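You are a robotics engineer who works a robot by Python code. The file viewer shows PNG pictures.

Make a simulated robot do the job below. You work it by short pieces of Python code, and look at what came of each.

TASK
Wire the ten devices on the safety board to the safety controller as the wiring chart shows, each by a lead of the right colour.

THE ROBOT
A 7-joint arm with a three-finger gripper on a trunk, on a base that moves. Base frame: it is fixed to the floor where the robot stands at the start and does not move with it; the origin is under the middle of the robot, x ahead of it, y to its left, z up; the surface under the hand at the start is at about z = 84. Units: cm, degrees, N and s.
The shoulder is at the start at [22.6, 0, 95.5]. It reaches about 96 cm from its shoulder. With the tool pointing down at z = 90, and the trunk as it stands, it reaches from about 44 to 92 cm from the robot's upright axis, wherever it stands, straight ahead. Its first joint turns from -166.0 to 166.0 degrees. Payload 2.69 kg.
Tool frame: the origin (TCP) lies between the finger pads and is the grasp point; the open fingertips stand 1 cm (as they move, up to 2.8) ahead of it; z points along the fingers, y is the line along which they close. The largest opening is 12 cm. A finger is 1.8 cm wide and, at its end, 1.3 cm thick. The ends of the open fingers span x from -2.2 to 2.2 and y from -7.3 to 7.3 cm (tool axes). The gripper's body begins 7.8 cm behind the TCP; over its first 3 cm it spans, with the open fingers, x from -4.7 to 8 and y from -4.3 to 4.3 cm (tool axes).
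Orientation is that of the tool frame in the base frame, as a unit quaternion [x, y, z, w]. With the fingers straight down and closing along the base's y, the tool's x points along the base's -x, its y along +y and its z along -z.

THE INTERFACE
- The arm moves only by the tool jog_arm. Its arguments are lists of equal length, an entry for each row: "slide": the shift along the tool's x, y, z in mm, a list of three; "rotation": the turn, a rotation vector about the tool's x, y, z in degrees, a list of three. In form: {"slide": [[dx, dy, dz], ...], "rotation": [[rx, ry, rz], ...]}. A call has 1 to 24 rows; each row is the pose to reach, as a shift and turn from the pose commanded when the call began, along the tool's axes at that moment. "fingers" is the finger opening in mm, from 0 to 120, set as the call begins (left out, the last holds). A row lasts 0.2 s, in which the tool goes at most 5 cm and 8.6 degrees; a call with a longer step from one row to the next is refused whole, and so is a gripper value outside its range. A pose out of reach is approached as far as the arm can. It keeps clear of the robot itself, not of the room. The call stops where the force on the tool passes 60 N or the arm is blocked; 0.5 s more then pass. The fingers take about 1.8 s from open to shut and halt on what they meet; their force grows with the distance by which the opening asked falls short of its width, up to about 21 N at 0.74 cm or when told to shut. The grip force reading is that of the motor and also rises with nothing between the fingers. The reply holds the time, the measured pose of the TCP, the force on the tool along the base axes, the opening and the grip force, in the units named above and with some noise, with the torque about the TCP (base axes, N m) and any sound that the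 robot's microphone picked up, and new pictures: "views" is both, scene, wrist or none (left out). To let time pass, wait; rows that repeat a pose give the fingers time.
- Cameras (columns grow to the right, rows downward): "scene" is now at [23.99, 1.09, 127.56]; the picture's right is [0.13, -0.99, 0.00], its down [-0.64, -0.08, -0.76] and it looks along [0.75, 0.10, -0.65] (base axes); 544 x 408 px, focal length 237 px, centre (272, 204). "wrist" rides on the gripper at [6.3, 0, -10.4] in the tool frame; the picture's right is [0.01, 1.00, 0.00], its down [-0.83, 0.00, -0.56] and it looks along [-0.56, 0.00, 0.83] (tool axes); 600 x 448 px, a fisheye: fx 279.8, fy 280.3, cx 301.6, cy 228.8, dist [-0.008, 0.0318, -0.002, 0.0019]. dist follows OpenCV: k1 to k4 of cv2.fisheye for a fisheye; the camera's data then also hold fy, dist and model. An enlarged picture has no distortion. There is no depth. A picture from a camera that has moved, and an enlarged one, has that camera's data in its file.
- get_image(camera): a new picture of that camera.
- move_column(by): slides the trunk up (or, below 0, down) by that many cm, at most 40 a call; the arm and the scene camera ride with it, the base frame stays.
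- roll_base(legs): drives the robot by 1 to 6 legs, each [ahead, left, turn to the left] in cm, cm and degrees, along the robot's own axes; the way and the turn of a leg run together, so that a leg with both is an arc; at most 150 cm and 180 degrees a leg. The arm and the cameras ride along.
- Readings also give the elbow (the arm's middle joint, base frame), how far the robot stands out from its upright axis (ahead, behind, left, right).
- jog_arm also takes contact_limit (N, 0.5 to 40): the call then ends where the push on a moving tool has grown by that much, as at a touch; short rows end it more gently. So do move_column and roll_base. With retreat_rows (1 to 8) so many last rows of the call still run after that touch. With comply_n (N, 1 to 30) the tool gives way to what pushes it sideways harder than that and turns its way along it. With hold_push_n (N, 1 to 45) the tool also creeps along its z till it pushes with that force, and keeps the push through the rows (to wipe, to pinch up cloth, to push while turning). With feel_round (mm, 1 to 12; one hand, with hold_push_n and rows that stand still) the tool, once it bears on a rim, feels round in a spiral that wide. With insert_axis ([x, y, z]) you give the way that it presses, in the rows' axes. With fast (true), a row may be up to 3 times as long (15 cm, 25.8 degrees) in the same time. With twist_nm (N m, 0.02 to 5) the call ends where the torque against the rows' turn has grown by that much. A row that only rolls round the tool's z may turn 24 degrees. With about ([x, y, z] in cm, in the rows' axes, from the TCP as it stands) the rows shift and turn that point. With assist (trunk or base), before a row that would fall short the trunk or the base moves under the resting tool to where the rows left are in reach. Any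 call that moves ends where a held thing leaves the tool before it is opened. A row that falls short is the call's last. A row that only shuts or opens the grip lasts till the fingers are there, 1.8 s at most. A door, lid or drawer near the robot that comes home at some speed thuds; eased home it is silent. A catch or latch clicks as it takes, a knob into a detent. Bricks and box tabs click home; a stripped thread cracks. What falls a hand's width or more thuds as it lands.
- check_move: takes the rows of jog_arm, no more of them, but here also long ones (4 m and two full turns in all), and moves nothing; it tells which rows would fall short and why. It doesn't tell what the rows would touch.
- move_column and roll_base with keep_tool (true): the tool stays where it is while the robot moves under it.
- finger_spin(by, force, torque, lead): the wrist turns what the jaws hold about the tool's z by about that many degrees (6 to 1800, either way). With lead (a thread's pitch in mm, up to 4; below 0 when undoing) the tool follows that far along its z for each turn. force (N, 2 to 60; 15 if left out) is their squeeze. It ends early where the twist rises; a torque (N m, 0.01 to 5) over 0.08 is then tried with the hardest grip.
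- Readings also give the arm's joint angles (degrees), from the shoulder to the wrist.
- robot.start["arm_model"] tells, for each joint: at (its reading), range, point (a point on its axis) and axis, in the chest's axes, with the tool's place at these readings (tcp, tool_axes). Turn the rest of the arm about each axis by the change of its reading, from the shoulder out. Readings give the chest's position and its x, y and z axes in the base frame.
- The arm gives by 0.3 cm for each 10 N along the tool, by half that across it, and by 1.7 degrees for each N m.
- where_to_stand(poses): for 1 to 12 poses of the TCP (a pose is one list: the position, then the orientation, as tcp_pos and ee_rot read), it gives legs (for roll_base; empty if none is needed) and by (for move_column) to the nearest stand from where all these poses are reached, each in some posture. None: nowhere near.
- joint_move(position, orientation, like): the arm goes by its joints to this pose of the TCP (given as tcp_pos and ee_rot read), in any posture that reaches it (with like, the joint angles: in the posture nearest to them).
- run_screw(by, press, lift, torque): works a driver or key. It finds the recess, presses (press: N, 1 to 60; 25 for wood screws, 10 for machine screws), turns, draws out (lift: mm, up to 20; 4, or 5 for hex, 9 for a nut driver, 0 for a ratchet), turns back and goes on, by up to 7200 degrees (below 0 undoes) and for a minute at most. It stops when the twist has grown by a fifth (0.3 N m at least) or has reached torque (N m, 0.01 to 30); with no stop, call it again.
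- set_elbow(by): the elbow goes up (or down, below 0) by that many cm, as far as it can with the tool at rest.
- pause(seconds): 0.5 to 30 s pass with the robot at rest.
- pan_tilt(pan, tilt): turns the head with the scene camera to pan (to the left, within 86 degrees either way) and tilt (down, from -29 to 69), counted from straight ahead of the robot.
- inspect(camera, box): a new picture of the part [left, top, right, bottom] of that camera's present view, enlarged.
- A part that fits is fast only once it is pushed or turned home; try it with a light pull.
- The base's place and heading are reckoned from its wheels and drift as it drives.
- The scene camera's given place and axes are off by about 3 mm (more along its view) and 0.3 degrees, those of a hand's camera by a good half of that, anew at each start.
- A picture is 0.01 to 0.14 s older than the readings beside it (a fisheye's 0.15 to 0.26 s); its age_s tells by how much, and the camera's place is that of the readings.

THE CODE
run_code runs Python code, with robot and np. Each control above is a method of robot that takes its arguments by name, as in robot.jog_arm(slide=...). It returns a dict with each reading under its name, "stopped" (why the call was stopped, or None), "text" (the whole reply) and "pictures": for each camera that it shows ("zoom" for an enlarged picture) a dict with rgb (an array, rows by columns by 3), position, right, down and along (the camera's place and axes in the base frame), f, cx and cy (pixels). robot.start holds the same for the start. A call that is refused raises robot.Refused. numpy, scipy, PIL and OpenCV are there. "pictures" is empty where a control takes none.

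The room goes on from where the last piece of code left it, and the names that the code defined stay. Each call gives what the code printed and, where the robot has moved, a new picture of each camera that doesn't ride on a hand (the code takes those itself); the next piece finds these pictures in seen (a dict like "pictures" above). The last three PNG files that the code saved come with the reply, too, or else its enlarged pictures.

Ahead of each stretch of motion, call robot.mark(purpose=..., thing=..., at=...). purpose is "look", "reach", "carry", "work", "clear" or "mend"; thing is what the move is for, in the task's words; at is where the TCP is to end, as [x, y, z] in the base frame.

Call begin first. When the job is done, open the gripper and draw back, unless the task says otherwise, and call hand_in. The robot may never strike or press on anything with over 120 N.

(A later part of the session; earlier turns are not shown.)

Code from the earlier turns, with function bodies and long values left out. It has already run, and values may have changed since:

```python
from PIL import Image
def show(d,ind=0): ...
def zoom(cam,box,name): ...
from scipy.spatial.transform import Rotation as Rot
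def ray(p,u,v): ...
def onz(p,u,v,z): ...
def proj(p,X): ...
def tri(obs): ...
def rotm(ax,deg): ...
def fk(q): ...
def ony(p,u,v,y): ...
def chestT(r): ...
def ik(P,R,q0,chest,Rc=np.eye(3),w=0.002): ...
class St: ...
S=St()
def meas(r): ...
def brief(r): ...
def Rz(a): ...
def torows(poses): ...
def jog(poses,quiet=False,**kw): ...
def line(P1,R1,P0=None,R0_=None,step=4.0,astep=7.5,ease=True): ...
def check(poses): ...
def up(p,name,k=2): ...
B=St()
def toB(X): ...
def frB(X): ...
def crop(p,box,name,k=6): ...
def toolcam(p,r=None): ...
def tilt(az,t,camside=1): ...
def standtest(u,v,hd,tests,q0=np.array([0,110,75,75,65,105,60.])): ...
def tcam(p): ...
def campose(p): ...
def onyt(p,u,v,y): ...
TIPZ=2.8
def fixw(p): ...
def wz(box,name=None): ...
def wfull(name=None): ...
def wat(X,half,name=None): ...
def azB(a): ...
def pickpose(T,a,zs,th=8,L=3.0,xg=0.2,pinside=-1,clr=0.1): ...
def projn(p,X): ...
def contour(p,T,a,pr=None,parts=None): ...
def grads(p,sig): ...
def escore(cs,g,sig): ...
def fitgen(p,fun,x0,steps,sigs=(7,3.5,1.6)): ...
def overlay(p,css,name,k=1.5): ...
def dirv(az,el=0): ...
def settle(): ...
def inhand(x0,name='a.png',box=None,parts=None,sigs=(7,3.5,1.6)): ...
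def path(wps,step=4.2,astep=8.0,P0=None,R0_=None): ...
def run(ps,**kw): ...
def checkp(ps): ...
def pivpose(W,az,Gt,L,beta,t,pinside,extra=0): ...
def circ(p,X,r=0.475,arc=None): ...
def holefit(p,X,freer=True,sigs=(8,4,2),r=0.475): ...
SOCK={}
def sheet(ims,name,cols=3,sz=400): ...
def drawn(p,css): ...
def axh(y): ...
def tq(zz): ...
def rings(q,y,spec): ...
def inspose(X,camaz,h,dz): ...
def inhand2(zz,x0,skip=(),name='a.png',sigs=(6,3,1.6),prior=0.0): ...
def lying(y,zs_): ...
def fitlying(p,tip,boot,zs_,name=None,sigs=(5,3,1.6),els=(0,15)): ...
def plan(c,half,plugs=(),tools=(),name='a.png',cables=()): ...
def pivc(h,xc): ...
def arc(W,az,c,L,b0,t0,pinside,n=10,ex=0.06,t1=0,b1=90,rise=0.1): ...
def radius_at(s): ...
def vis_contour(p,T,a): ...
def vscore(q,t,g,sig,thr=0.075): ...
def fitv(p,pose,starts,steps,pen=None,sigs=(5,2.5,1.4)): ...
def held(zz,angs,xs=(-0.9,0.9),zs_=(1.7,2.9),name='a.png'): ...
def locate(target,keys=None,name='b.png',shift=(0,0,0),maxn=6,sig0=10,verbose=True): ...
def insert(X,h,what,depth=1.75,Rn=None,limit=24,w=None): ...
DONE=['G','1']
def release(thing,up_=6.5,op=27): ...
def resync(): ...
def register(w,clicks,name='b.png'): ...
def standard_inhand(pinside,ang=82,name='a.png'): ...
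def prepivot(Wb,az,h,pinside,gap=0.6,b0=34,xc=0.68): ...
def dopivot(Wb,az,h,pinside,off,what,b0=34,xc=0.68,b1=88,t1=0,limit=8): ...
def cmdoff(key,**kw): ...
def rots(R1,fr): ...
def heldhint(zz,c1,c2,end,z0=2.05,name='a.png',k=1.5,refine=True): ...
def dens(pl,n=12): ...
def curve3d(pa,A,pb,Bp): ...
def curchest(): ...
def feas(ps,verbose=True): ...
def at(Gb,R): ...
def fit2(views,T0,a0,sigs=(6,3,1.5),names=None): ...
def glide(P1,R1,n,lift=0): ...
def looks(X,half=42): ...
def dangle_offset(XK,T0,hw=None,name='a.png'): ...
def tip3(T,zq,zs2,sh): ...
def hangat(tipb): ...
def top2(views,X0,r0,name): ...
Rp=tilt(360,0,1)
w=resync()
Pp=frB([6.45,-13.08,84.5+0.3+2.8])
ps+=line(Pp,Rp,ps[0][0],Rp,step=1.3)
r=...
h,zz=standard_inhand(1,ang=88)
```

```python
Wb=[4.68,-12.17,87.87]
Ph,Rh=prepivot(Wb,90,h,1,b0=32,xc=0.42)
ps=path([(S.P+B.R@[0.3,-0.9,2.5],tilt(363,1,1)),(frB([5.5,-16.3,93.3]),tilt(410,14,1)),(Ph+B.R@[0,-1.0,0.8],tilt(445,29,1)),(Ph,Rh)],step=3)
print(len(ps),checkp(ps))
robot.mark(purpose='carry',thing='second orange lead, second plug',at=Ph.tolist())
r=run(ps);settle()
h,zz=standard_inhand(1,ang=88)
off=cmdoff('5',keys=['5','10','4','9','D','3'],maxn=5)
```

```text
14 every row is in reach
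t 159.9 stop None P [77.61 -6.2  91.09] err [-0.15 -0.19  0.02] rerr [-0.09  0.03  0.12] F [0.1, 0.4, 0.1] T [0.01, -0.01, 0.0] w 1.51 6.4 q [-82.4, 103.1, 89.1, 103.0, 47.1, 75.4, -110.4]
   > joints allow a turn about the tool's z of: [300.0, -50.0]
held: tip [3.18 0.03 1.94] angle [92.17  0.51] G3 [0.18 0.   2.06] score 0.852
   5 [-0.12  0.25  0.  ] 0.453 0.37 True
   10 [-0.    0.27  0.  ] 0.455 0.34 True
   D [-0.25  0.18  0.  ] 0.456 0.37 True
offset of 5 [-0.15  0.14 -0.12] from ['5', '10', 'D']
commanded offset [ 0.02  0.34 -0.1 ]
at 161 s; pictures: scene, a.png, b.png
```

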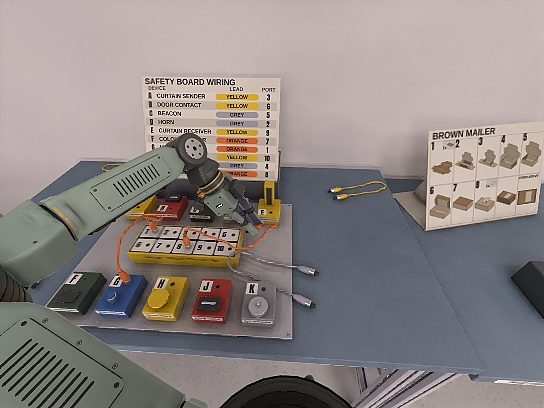

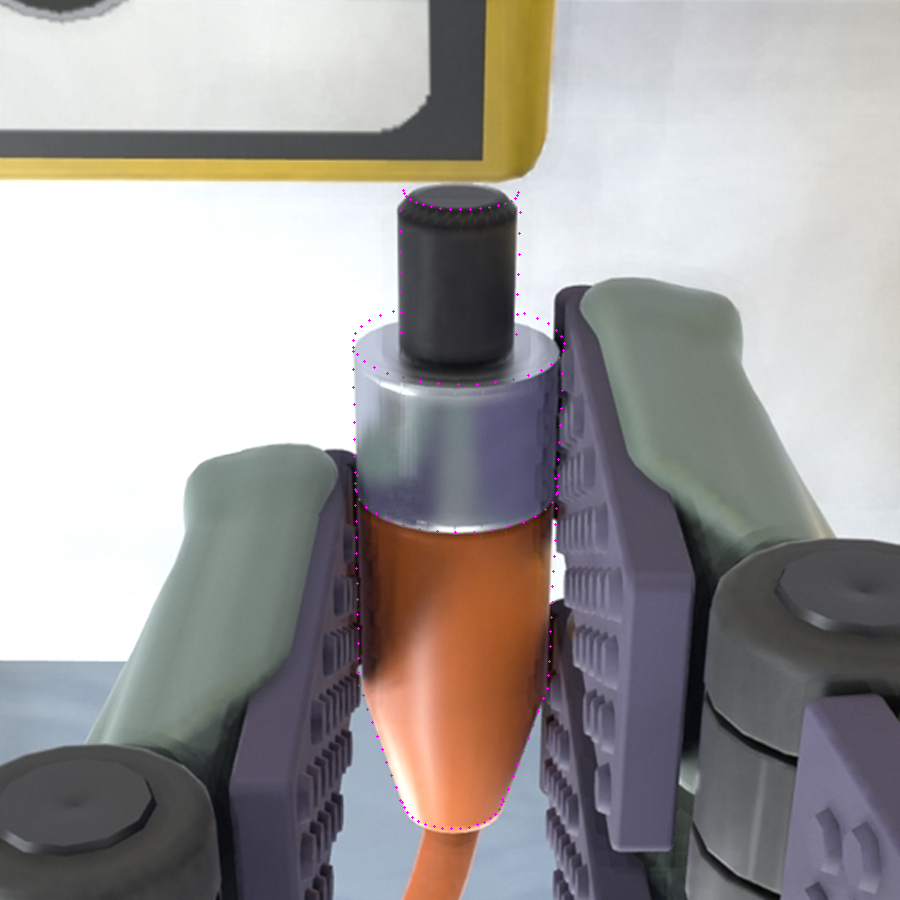

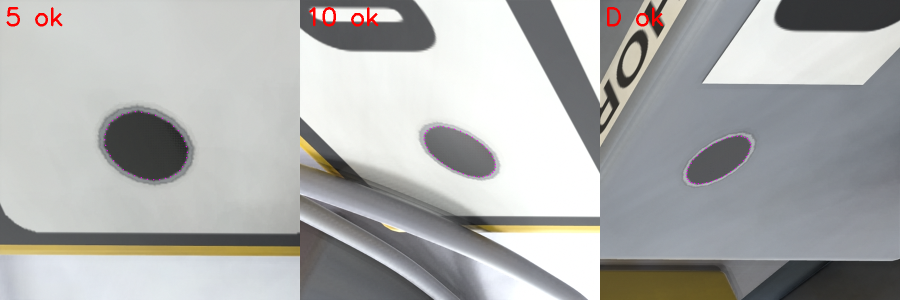

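```python
h=np.array([3.02,0,2.29,90,0])
r=dopivot(Wb,90,h,1,np.array([0.14,0.36,-0.1]),'second orange lead, second plug',b0=32,xc=0.42,b1=86);settle()
zz=wz([240,130,360,250],'b.png');h=held(zz,range(-16,24,4),xs=(-0.3,0.9),zs_=(1.6,2.2))
```

```text
t 163.4 stop None P [78.28 -4.52 92.78] err [ 0.1  -0.04  0.05] rerr [0.41 0.04 0.12] F [0.1, -1.3, 0.8] T [-0.03, 0.01, 0.0] w 1.47 6.5 q [-74.0, 108.4, 83.6, 107.7, 70.7, 90.5, -129.1]
   > joints allow a turn about the tool's z of: [300.0, -40.0]
held: tip [ 2.28 -0.04  3.67] angle [18.49 -0.15] G3 [ 1.33 -0.03  0.82] score 0.382
at 164 s; pictures: scene, b.png, a.png
```

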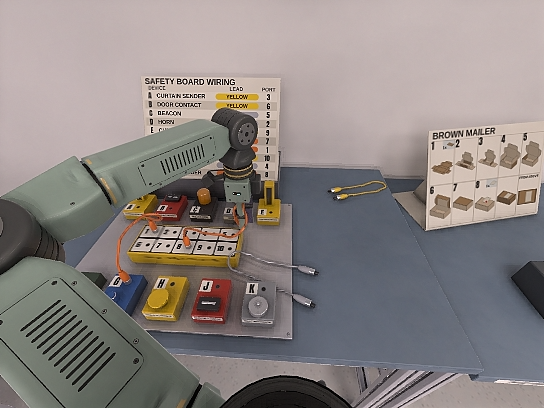

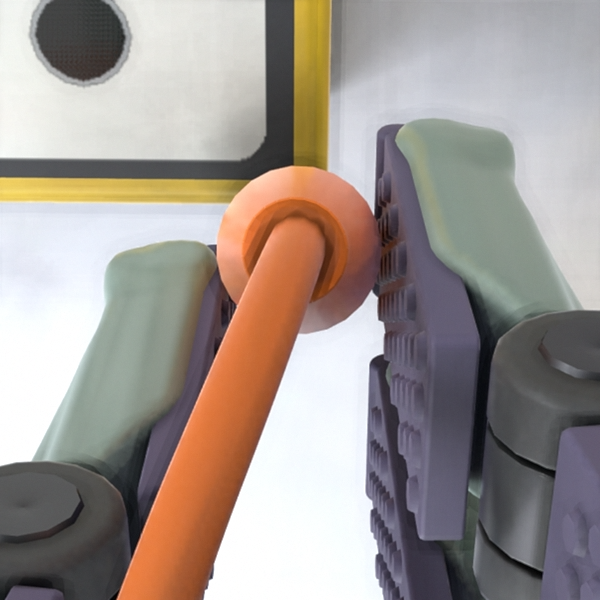

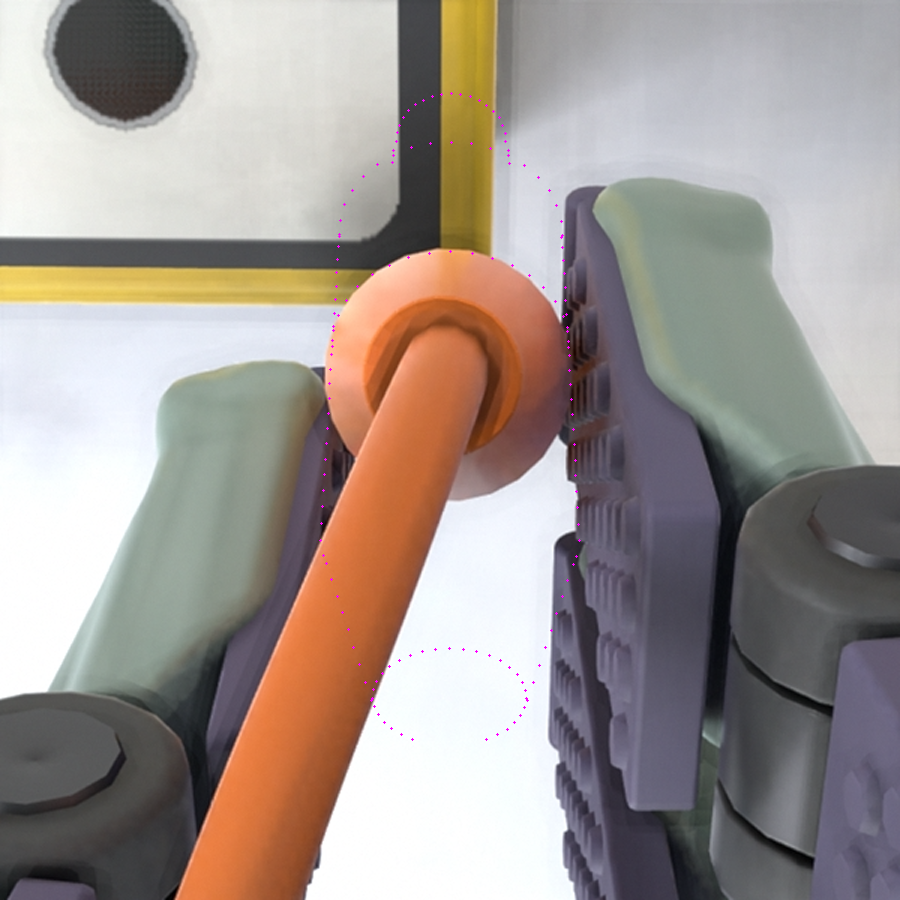

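```python
q=tq(zz);o,d=ray(q,447/1.5,374/1.5);dist=0.755*q['f']/(122.5/1.5)/(d@np.array(q['along']))
C39=o+d*dist;an=np.degrees(np.arctan2(d[0],d[2]));print(C39,an)
def pose(y):
    a=axh(y);return np.array(y[:3])+3*a,a
g3=C39+0.9*d
y,sc=fitv(q,pose,[[g3[0],g3[1],g3[2],an+k,0] for k in(-2,0,2)],[.1,.06,.3,3,1.5],sigs=(3,2,1.3));T_,a_=pose(y);print(y,T_,sc)
overlay(q,[{0:vis_contour(q,T_,a_)[0]}],'a.png')
zs=zoom('scene',[215,195,275,255],'b.png')
```

```text
[ 1.6  -0.05  1.1 ] -23.166458580944525
[  1.34  -0.05   1.83 -19.71  -0.74] [ 0.33 -0.09  4.65] 0.5020603354044368
at 164 s; pictures: a.png, b.png
```

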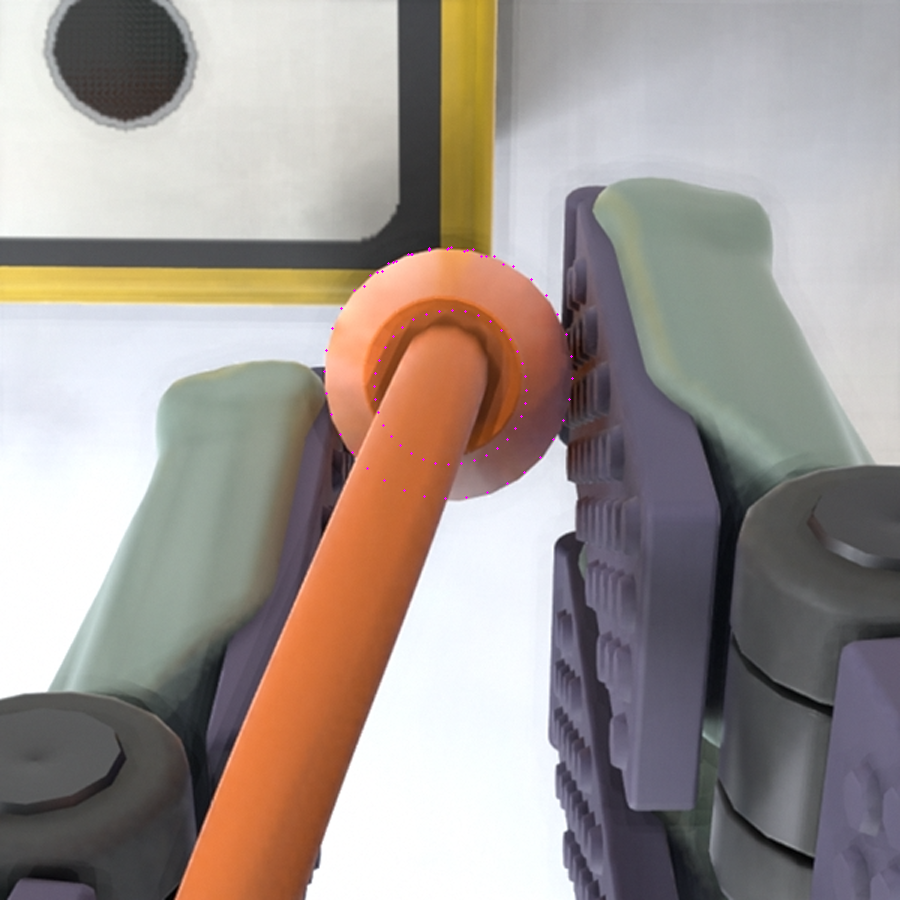

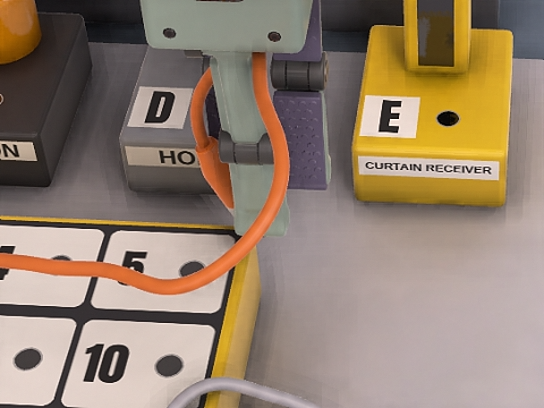

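```python
e1=onz(zz,100,202,88.55);e2=onz(zz,329,120,88.55)
print('wall in tool',zz['R'].T@(e1-zz['P']),'box end in tool',zz['R'].T@(e2-zz['P']),toB(S.P))
xw=(zz['R'].T@(e1-zz['P']))[0];ye=(zz['R'].T@(e2-zz['P']))[1]
xa=S.R[:,0];ya=S.R[:,1]
Pw=S.P+xa*xw+ya*(ye-0.42)   # TCP on the wall plane
Plow=Pw.copy();Plow[2]=89.95
ps=[(Pw-2.0*xa,S.R),(Pw-2.7*xa-[0,0,0.9],S.R),(Plow-2.7*xa,S.R)]+[(Plow-d_*xa,S.R) for d_ in (2.3,2.0,1.75,1.5,1.3,1.15)]
robot.mark(purpose='mend',thing='second orange lead, second plug: square it in the grip',at=ps[-1][0].tolist())
r=jog(ps,contact_limit=18);r=settle();brief(r)
zz=wz([240,130,360,250],'b.png')
```

```text
wall in tool [ 0.78 -2.38  4.38] box end in tool [1.76 0.28 4.37] [  4.82 -12.75  92.73]
t 167.3 stop None P [77.9  -5.12 89.92] err [-0.08 -0.3  -0.03] rerr [-0.16  0.01  0.12] F [0.9, -6.3, 0.8] T [-0.13, -0.01, -0.04] w 1.47 6.7 q [-73.9, 106.8, 86.3, 109.7, 72.8, 87.5, -130.3]
   > joints allow a turn about the tool's z of: [300.0, -40.0]
t 167.8 stop None P [77.9  -5.12 89.92] err [-0.08 -0.3  -0.03] rerr [-0.16  0.01  0.12] F [-0.4, -6.8, -0.5] T [-0.14, 0.02, -0.03] w 1.47 6.6 q [-73.8, 106.8, 86.3, 109.7, 72.8, 87.5, -130.3]
   > mean force: [-0.18, -6.75, -0.21]
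at 168 s; pictures: scene, b.png
```

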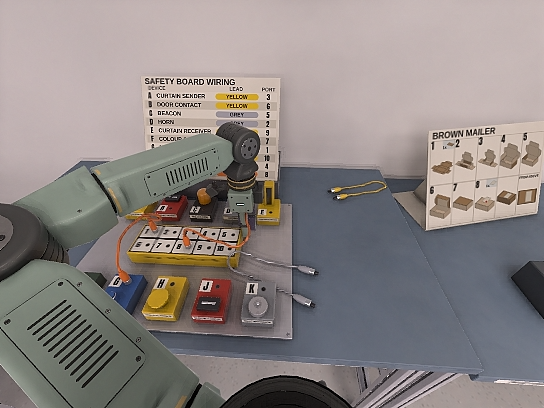

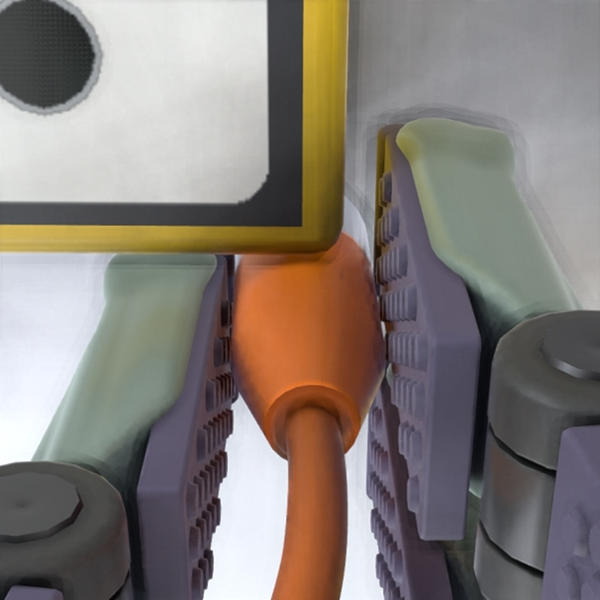

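```python
h=np.array([0.55,0,4.8,0,0])
XK=frB(SOCK['K'])
Ph,Rh=inspose(XK,185,h,2.3)
r=jog([(S.P+B.R@[0,-0.6,0.1],S.R),(S.P+B.R@[0,-1.2,3.0],S.R)],fingers=0,quiet=True)
ps=path([(frB([3,-15.5,97]),tilt(410,0,1)),(frB([-3,-18,98.5]),tilt(320,0,1)),(frB([-9.5,-19.3,97.5]),tilt(225,0,1)),(Ph,Rh)],step=3,astep=13)
print(len(ps),checkp(ps))
robot.mark(purpose='carry',thing='second orange lead, second plug to device K',at=inspose(XK,185,h,-1.1)[0].tolist())
r=run(ps,fast=True);settle()
zz=wz([240,120,360,240]);Image.fromarray(zz['rgb']).resize((900,900),Image.BICUBIC).save('c.png')
h=held(zz,range(-8,10,3),xs=(0.2,0.9),zs_=(1.5,2.1))
XK=locate('K',keys=['K','J','10','9','H','5'])
```

```text
22 would fall short: row 15, 16, 17, 18, 19, 20, 21, 22 (row 15: the arm would meet the robot's body; short by 0.4 cm and 147.0 degrees; another posture of the arm reaches the last pose; with assist the robot looks for a place from which the rows are in reach)
t 173.4 stop None P [61.26 -8.22 95.25] err [ 0.08 -0.08  0.15] rerr [-0.11  0.01 -0.15] F [-0.3, -0.3, -0.5] T [-0.05, 0.0, 0.08] w 1.47 21.2 q [-84.3, 102.4, 64.7, 136.7, 62.9, 97.4, 113.9]
   > joints allow a turn about the tool's z of: [60.0, -50.0]
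held: tip [ 0.65 -0.06  4.53] angle [ 0.49 -2.06] G3 [0.62 0.05 1.53] score 0.658
   K [-0.21  0.26  0.  ] 0.464 0.47 True
   J [-0.19  0.3   0.  ] 0.463 0.45 True
   10 [-0.21  0.23  0.  ] 0.514 0.08 False
   9 [-0.07  0.26  0.  ] 0.469 0.43 True
   H [-0.16  0.35  0.  ] 0.463 0.42 True
   5 [-0.05  0.35  0.  ] 0.537 0.12 False
offset of K [-0.21  0.26  0.04] from ['K', 'J', '9', 'H']
at 174 s; pictures: scene, c.png, a.png, b.png
```

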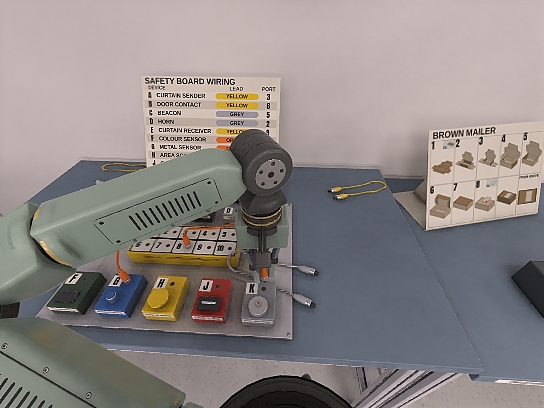

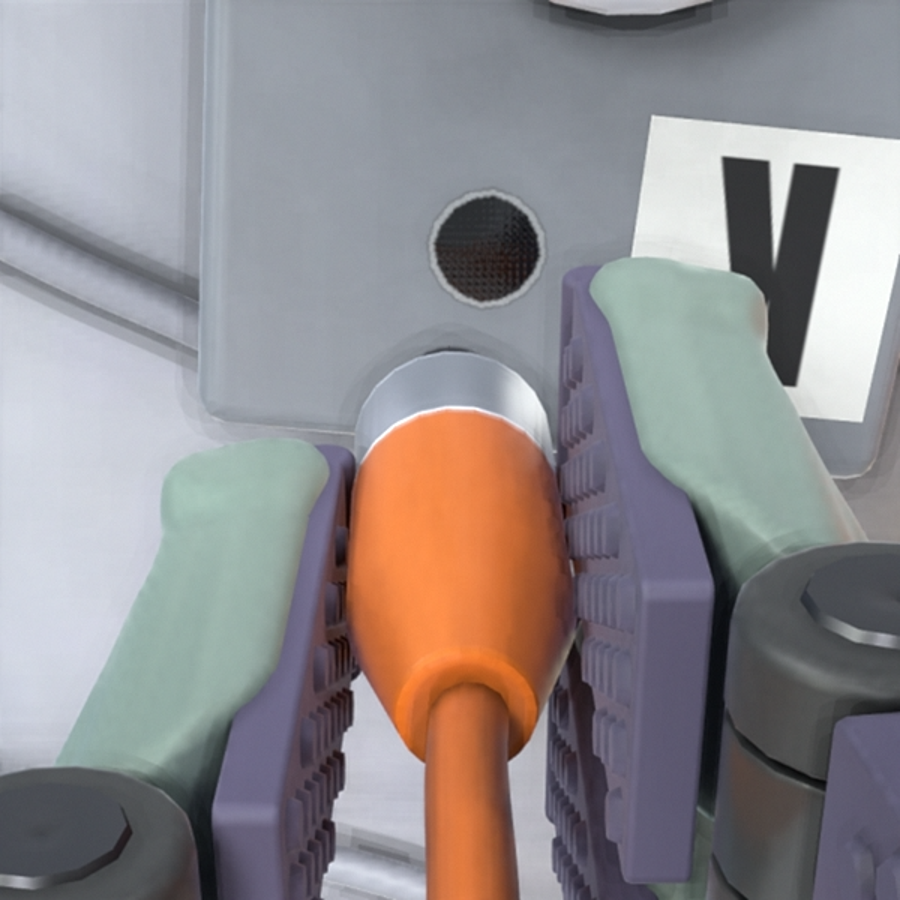

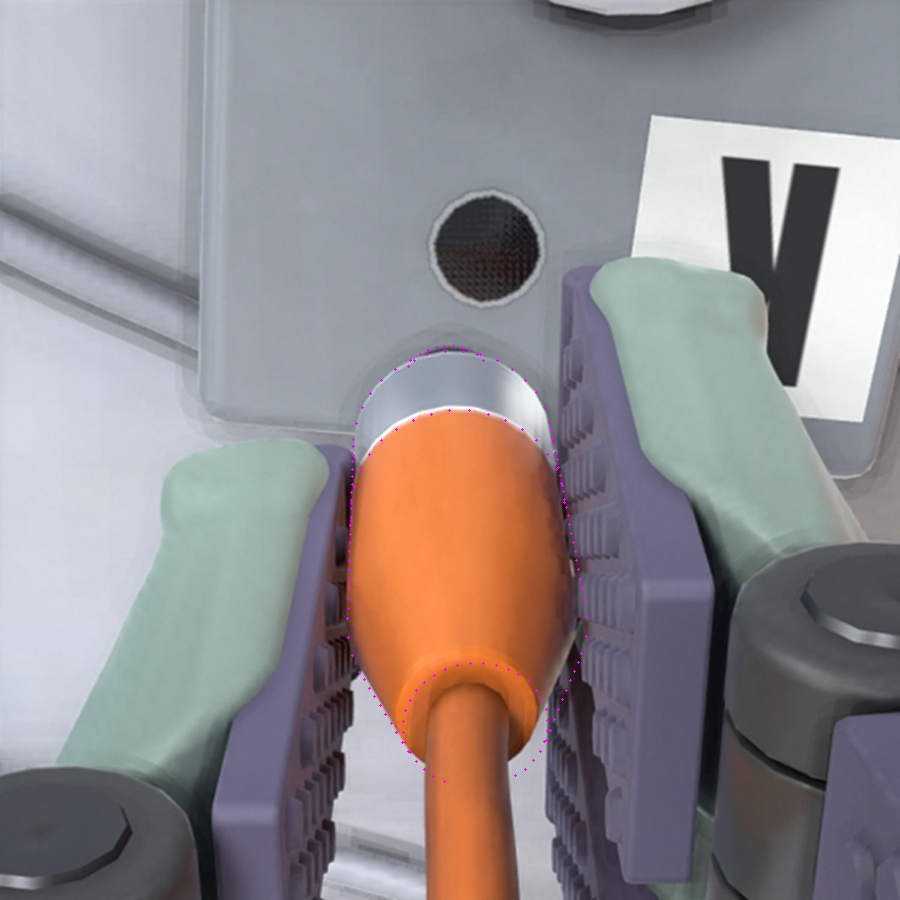

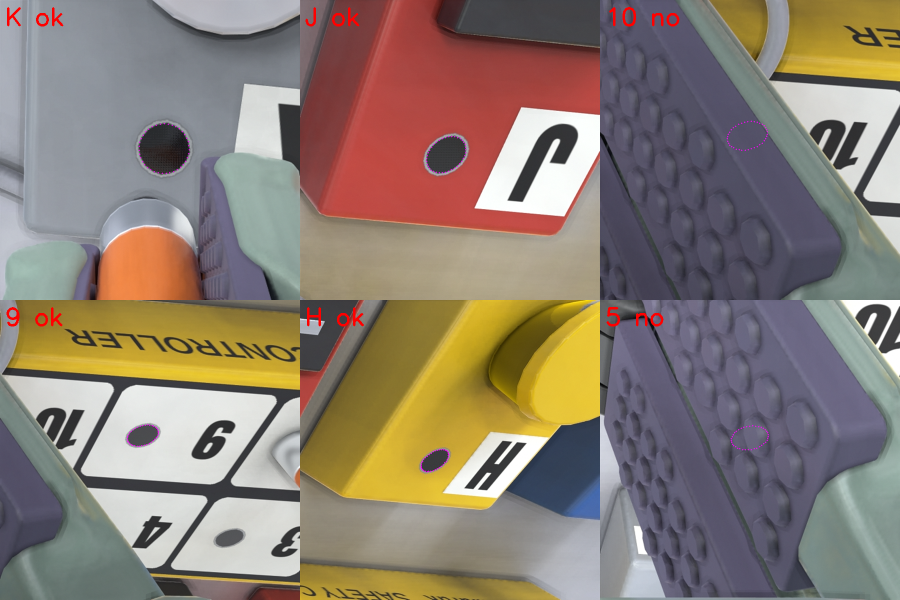

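```python
h=heldhint(zz,351,407,650,z0=1.7,name=None)
Rn=inspose(XK,185,h,0)[1]
r,snap=insert(XK,h,'second orange lead: plug into device K',Rn=Rn,depth=2.05,limit=28)
zs=zoom('scene',[225,245,305,325],'a.png')
```

```text
hint fit [ 0.59  0.02  1.7  -0.28  0.  ] [-0.04  0.05 -0.01 -0.01]
held: tip [ 0.56 -0.04  4.75] angle [ 0.31 -1.27] G3 [0.55 0.03 1.75]
hole minus tip [-0.39  0.28 -2.46]
t 176.6 stop None P [60.83 -7.84 91.22] err [0.02 0.06 0.62] rerr [-0.1   0.14  0.19] F [-0.3, 1.0, 15.6] T [0.01, 0.11, -0.02] w 1.47 20.7 q [-84.5, 100.3, 70.5, 140.2, 69.0, 95.2, 112.3]
   > joints allow a turn about the tool's z of: [60.0, -70.0]
   > heard: snap
depth 1.43 SNAP
at 177 s; pictures: scene, a.png
```

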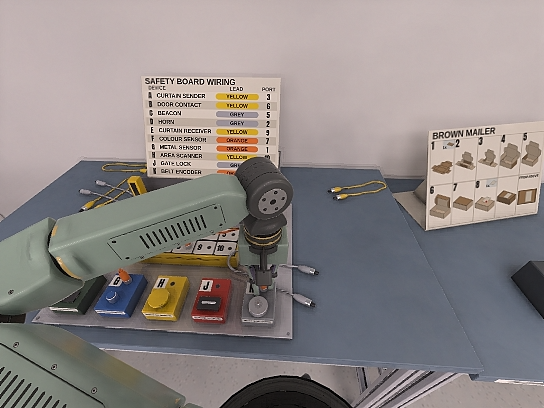

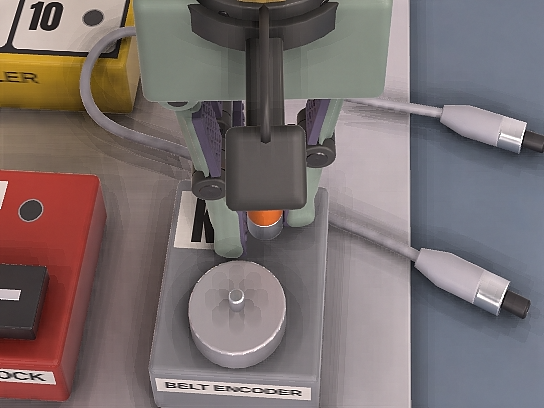

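```python
DONE.append('K')
def go(wps,step=4.2,astep=8.0,extra=(),**kw):
    ps=path(wps,step=step,astep=astep)
    tot=sum(np.degrees(Rot.from_matrix(b[1]@a_[1].T).magnitude()) for a_,b in zip([(S.P,S.R)]+ps[:-1],ps))
    txt=checkp(ps+list(extra)) if tot<175 else ('every' if feas(ps[::2]+list(extra),False)<0.15 else 'model: short')
    if not txt.startswith('every'): raise RuntimeError(txt)
    return run(ps,**kw)
release('second orange lead, plug in device K',8,op=25)
r=jog(line(S.P+[0,0,6.5],S.R,step=3.3),quiet=True)
robot.mark(purpose='reach',thing='grey lead on the right, first plug',at=frB([-2.7,-30,87.2]).tolist())
r=go([(frB([-10,-24,100.5]),tilt(200,0,1)),(frB([-5,-31,100]),tilt(255,0,1))]);settle()
w=wfull('a.png');zs=zoom('scene',[160,195,340,330],'b.png')
```

```text
t 180.9 stop None P [ 65.3  -20.84  99.94] err [ 0.05 -0.17 -0.06] rerr [0.29 0.18 0.19] F [-0.6, 0.1, 0.9] T [-0.03, -0.01, -0.05] w 2.52 0.0 q [-60.2, 113.0, 68.3, 121.1, 59.0, 95.4, 33.7]
   > joints allow a turn about the tool's z of: [140.0, -210.0]
   > heard: pop
at 182 s; pictures: scene, a.png, b.png
```

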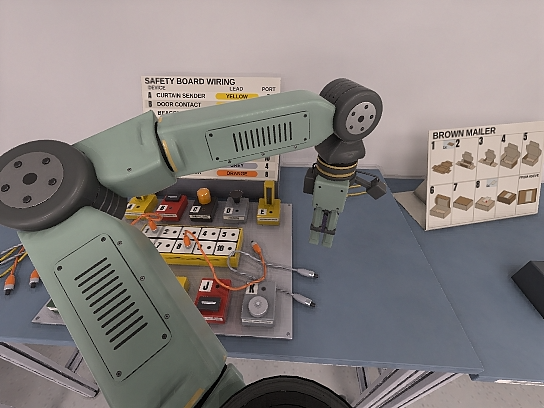

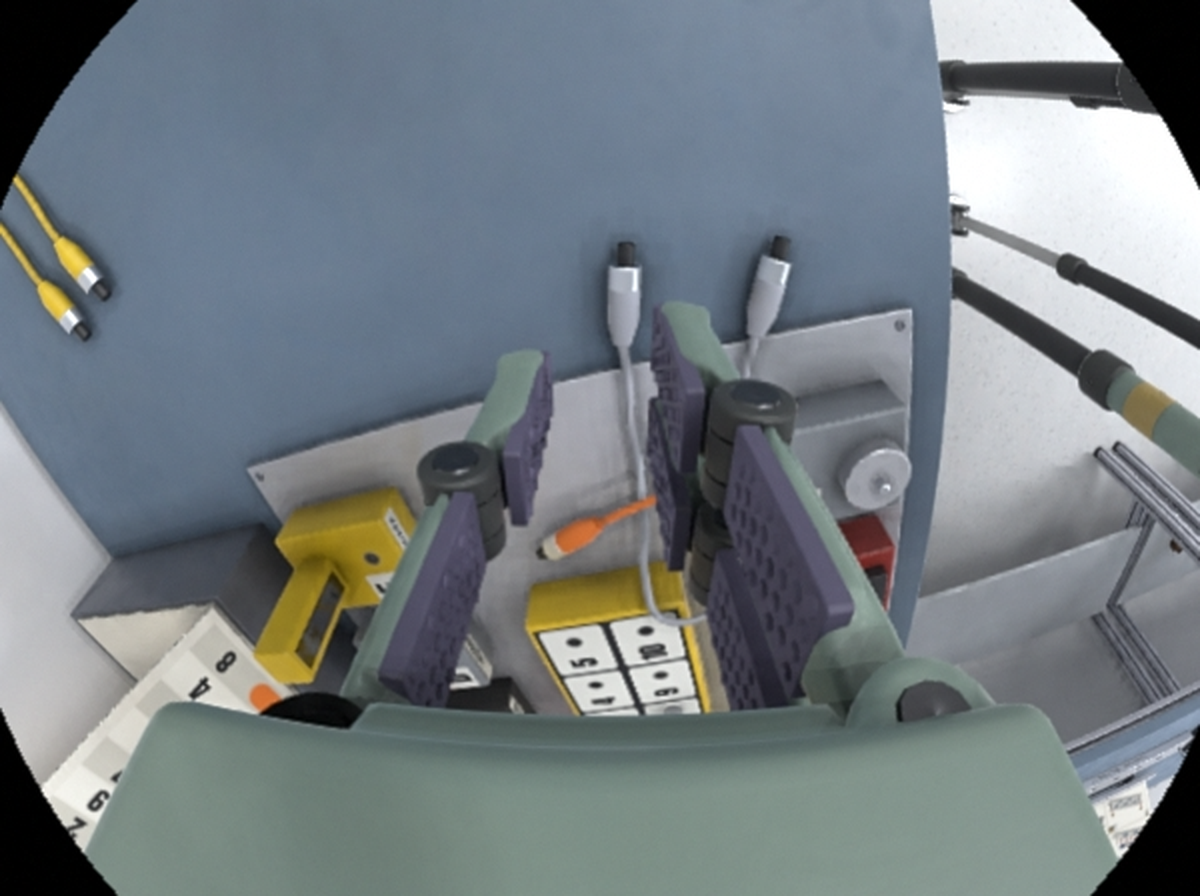

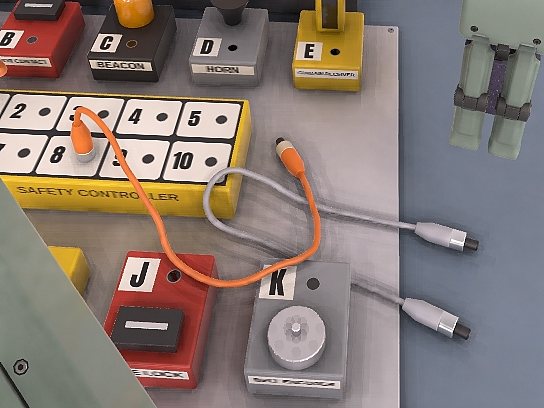

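```python
DONE.remove('K')
z=wz([250,230,330,310]);t_=projn(z,np.array([onz(w,540/2,553/2,85.25),onz(w,604/2,521/2,85.25)]))
T,a=fitlying(z,t_[0],t_[1],84.5,'a.png',els=(0,8),sigs=(10,5,2))
P,R,g=pickpose(T,a,84.5,th=8,L=3.0,xg=0.3,pinside=-1)
plan((2,-15),9,[(T,a)],[(P,R,2.6)],name='b.png')
zs=zoom('scene',[165,215,215,260],'c.png')
```

```text
tip [  3.35 -14.96  85.02] boot [ -1.04 -17.36  86.01] az 28.7 el 11.2 score 0.354
at 182 s; pictures: a.png, b.png, c.png
```

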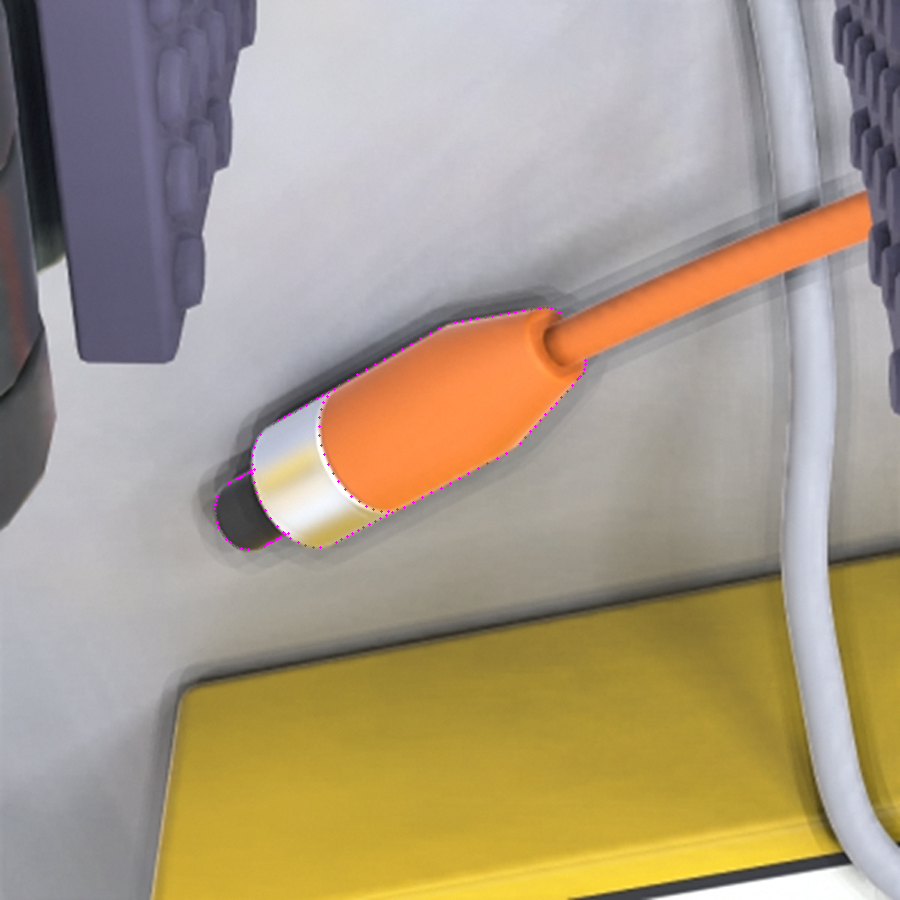

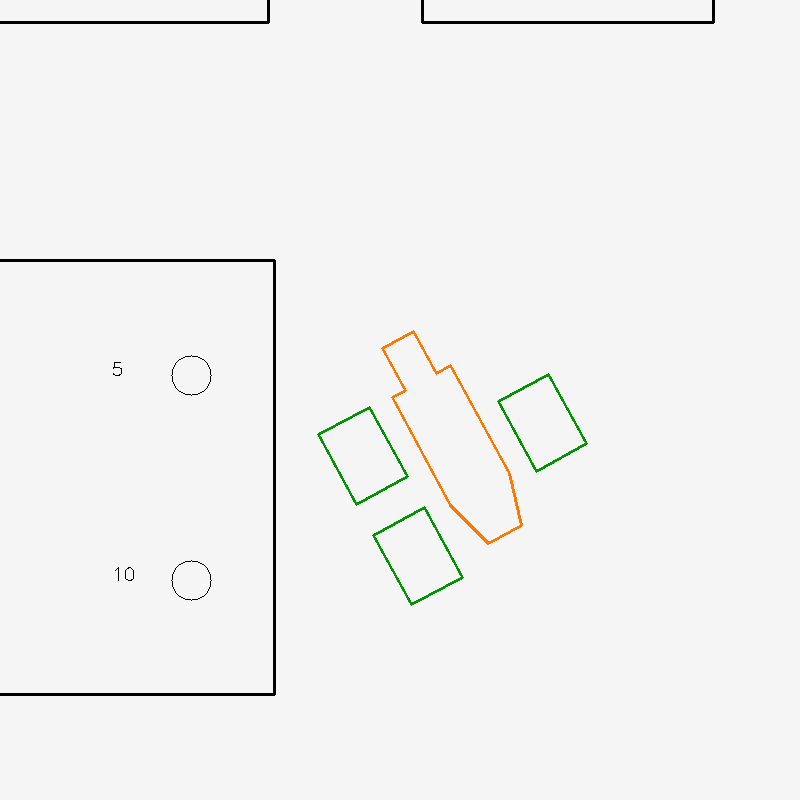

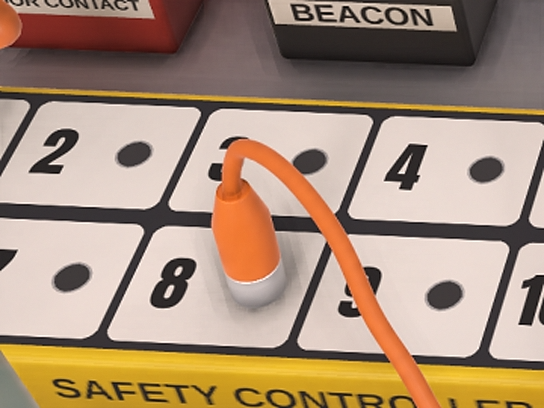

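```python
def pickpose2(T,a,zs,pinside,rel=82,xt=3.22,zc=2.55,thmin=0,clr=0.1):
    el=np.degrees(np.arcsin(-a[2]));th=max(thmin,90-rel-el)
    R=tilt(azB(-a),th,-pinside);at_=R.T@a
    tip=np.array([pinside*xt,0,zc+(xt-0.68)*at_[2]/abs(at_[0])]);P=T-R@tip
    low=min((P+R@[x,0,TIPZ])[2] for x in(-2.2,2.2))-zs
    if low<clr: P=P+[0,0,clr-low]
    print('pick: tilt',round(th,1),'finger clearance',round(max(low,clr),2),'tip in tool',R.T@(T-P));return P,R
def refit(T,a,zs,name='a.png',els=None):
    z=wat(T-2.5*a,50);t_=projn(z,np.array([T,T-5.1*a]));el=np.degrees(np.arcsin(-a[2]))
    return fitlying(z,t_[0],t_[1],zs,name,els=els or (el,),sigs=(14,6,2.5,1.6))
P,R=pickpose2(T,a,84.5,-1)
robot.mark(purpose='mend',thing='second orange lead, second plug: pick it up again',at=P.tolist())
r=go([(P+B.R@[-1,-3,11],rots(R,[.8])[0]),(P+[0,0,5],R)],extra=[(P,R)],fingers=27);w=resync();S.R=R
T,a=refit(T,a,84.5)
```

```text
pick: tilt 0 finger clearance 0.78 tip in tool [-3.22 -0.    3.05]
t 183.8 stop None P [73.2  -7.25 93.1 ] err [-0.09  0.16  0.02] rerr [0.3  0.28 0.11] F [-0.2, -0.2, 0.8] T [0.01, -0.01, 0.02] w 2.64 0.0 q [-74.2, 99.9, 75.0, 117.5, 74.1, 98.7, 101.3]
   > joints allow a turn about the tool's z of: [70.0, -120.0]
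tip [  3.53 -14.93  85.02] boot [ -0.89 -17.28  86.01] az 28.0 el 11.2 score 0.324
at 184 s; pictures: scene, a.png
```

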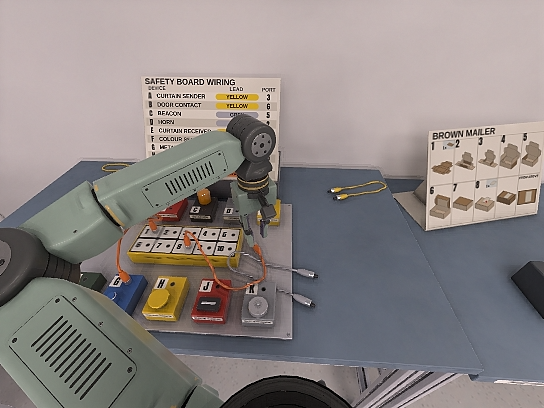

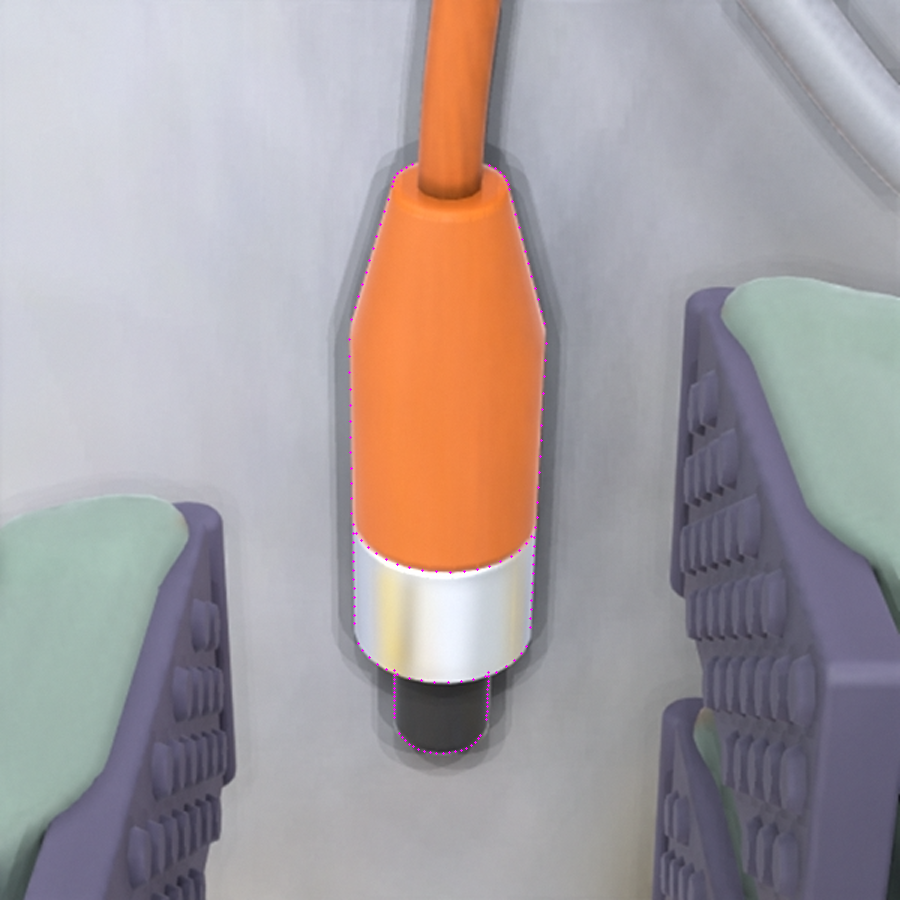

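```python
def grab(T,a,zs,pinside,**kw):
    P,R=pickpose2(T,a,zs,pinside,**kw)
    ps=line(P+[0,0,1.0],R,step=2.2);ps+=line(P,R,P+[0,0,1.0],R,step=0.5)
    r=jog(ps[:-2],quiet=True);r=jog(ps[-2:],contact_limit=4,quiet=True)
    if r['stopped']: raise RuntimeError('touch')
    r=jog([(S.P,S.R)],fingers=12,quiet=True);print('grip',r['grip_width'],r['finger_force'])
    at_=R.T@a;return np.r_[R.T@(T-P),np.degrees(np.arctan2(at_[0],at_[2])),0]
h=grab(T,a,84.5,-1,zc=2.48)
Wb=[1.8,-12.17,87.87]
Ph,Rh=prepivot(Wb,90,h,-1)
robot.mark(purpose='carry',thing='second orange lead, second plug',at=Ph.tolist())
Rs=rots(Rh,[.1,.7])
r=go([(S.P+B.R@[0,-0.3,2.2],Rs[0]),(Ph+B.R@[0,-1.2,0.6],Rs[1]),(Ph,Rh)],step=3);settle()
print(h);h2,zz=standard_inhand(-1,ang=79)
off=cmdoff('10',keys=['5','10','E','K','D','J'],maxn=5,name=None)
```

```text
pick: tilt 0 finger clearance 0.7 tip in tool [-3.22 -0.    2.98]
grip 1.51 5.9
t 189.0 stop None P [74.77 -6.15 91.45] err [-0.07 -0.19 -0.09] rerr [-0.06  0.04  0.24] F [-0.5, -0.5, 0.5] T [0.03, 0.01, -0.03] w 1.51 5.8 q [-82.7, 94.7, 78.1, 110.7, 62.4, 86.4, 55.4]
   > joints allow a turn about the tool's z of: [120.0, -100.0]
[ -3.22  -0.     2.98 -78.8    0.  ]
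held: tip [-2.91 -0.01  2.73] angle [-78.92   0.08] G3 [ 0.03 -0.01  2.15] score 0.78
   5 [0.03 0.08 0.  ] 0.462 0.43 True
   10 [-0.01 -0.25  0.  ] 0.495 0.16 False
   E [0.08 0.11 0.  ] 0.463 0.45 True
   K [-0.21  0.09  0.  ] 0.463 0.46 True
   D [0.11 0.14 0.  ] 0.462 0.43 True
   J [-0.17  0.13  0.  ] 0.46 0.47 True
offset of 10 [-0.    0.06  0.12] from ['5', 'E', 'K', 'D', 'J']
commanded offset [-0.2   0.16  0.11]
at 190 s; pictures: scene, a.png
```

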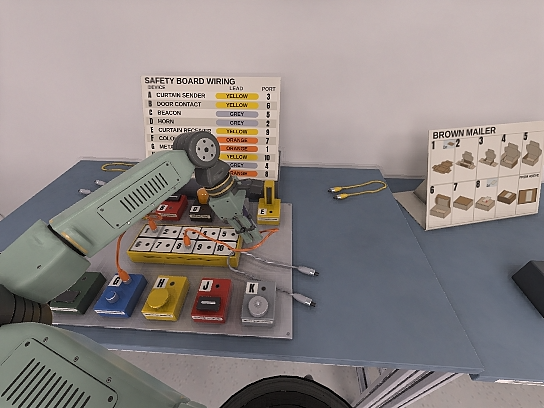

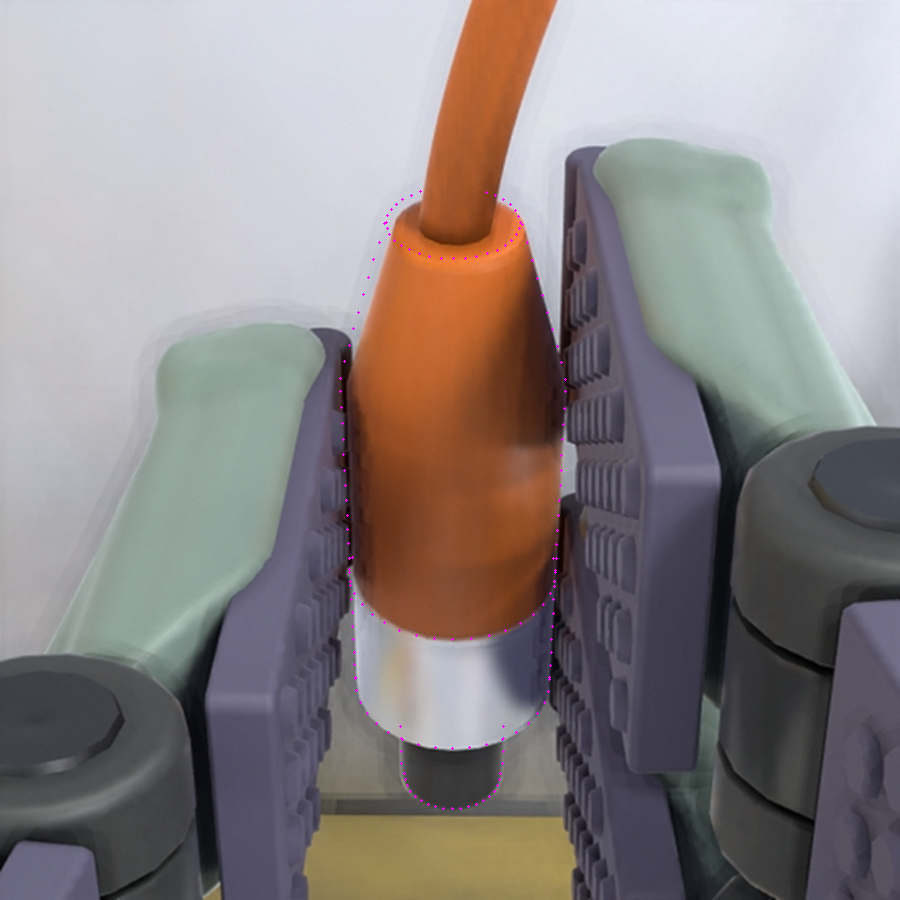

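```python
h=np.array([-3.16,0,3.0,-79,0])
r=dopivot(Wb,90,h,-1,off*[1,1,0.5],'second orange lead, second plug',b1=85)
h=np.array([-0.85,0,5.05,-8,0])
XK=frB(SOCK['K']+[-0.1,0.15,0]);Ph,Rh=inspose(XK,345,h,2.4)
robot.mark(purpose='carry',thing='second orange lead, second plug to device K',at=inspose(XK,345,h,-1.1)[0].tolist())
Rs=rots(Rh,[.05,.55])
r=go([(S.P+B.R@[0,-0.5,3.0],Rs[0]),(frB([-6,-17,98]),Rs[1]),(Ph,Rh)],step=3.2,fingers=0);settle()
def shot(name='a.png'):
    zz=wz([240,130,360,250]);Image.fromarray(zz['rgb']).resize((900,900),Image.BICUBIC).save(name);return zz
zz=shot();XK=locate('K',keys=['K','J','10','9','H','5','E'])
```

```text
t 192.3 stop None P [74.9  -4.44 92.94] err [-0.03 -0.05 -0.08] rerr [ 0.15 -0.18  0.21] F [0.7, -1.2, 0.1] T [-0.05, -0.02, -0.01] w 1.48 6.8 q [-78.0, 107.4, 80.2, 114.1, 70.4, 91.7, 47.8]
   > joints allow a turn about the tool's z of: [120.0, -60.0]
t 195.0 stop None P [61.7  -6.93 94.88] err [ 1.02  1.05 -0.64] rerr [-2.3   1.33 -1.04] F [32.6, 36.1, -15.5] T [-1.69, 1.03, -1.22] w 1.48 20.4 q [-96.0, 107.5, 64.6, 140.2, 62.3, 83.9, -36.9]
   > joints allow a turn about the tool's z of: [220.0, -10.0]
   K [-0.11  0.42  0.  ] 0.461 0.4 True
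   J [-0.08  0.44  0.  ] 0.461 0.46 True
   10 [0.06 0.39 0.  ] 0.462 0.43 True
   9 [0.06 0.34 0.  ] 0.463 0.48 True
   H [-0.05  0.39  0.  ] 0.458 0.41 True
   5 [0.03 0.38 0.  ] 0.464 0.41 True
offset of K [-0.08  0.4   0.06] from ['K', 'J', '10', '9', 'H', '5']
at 197 s; pictures: scene, a.png, b.png
```

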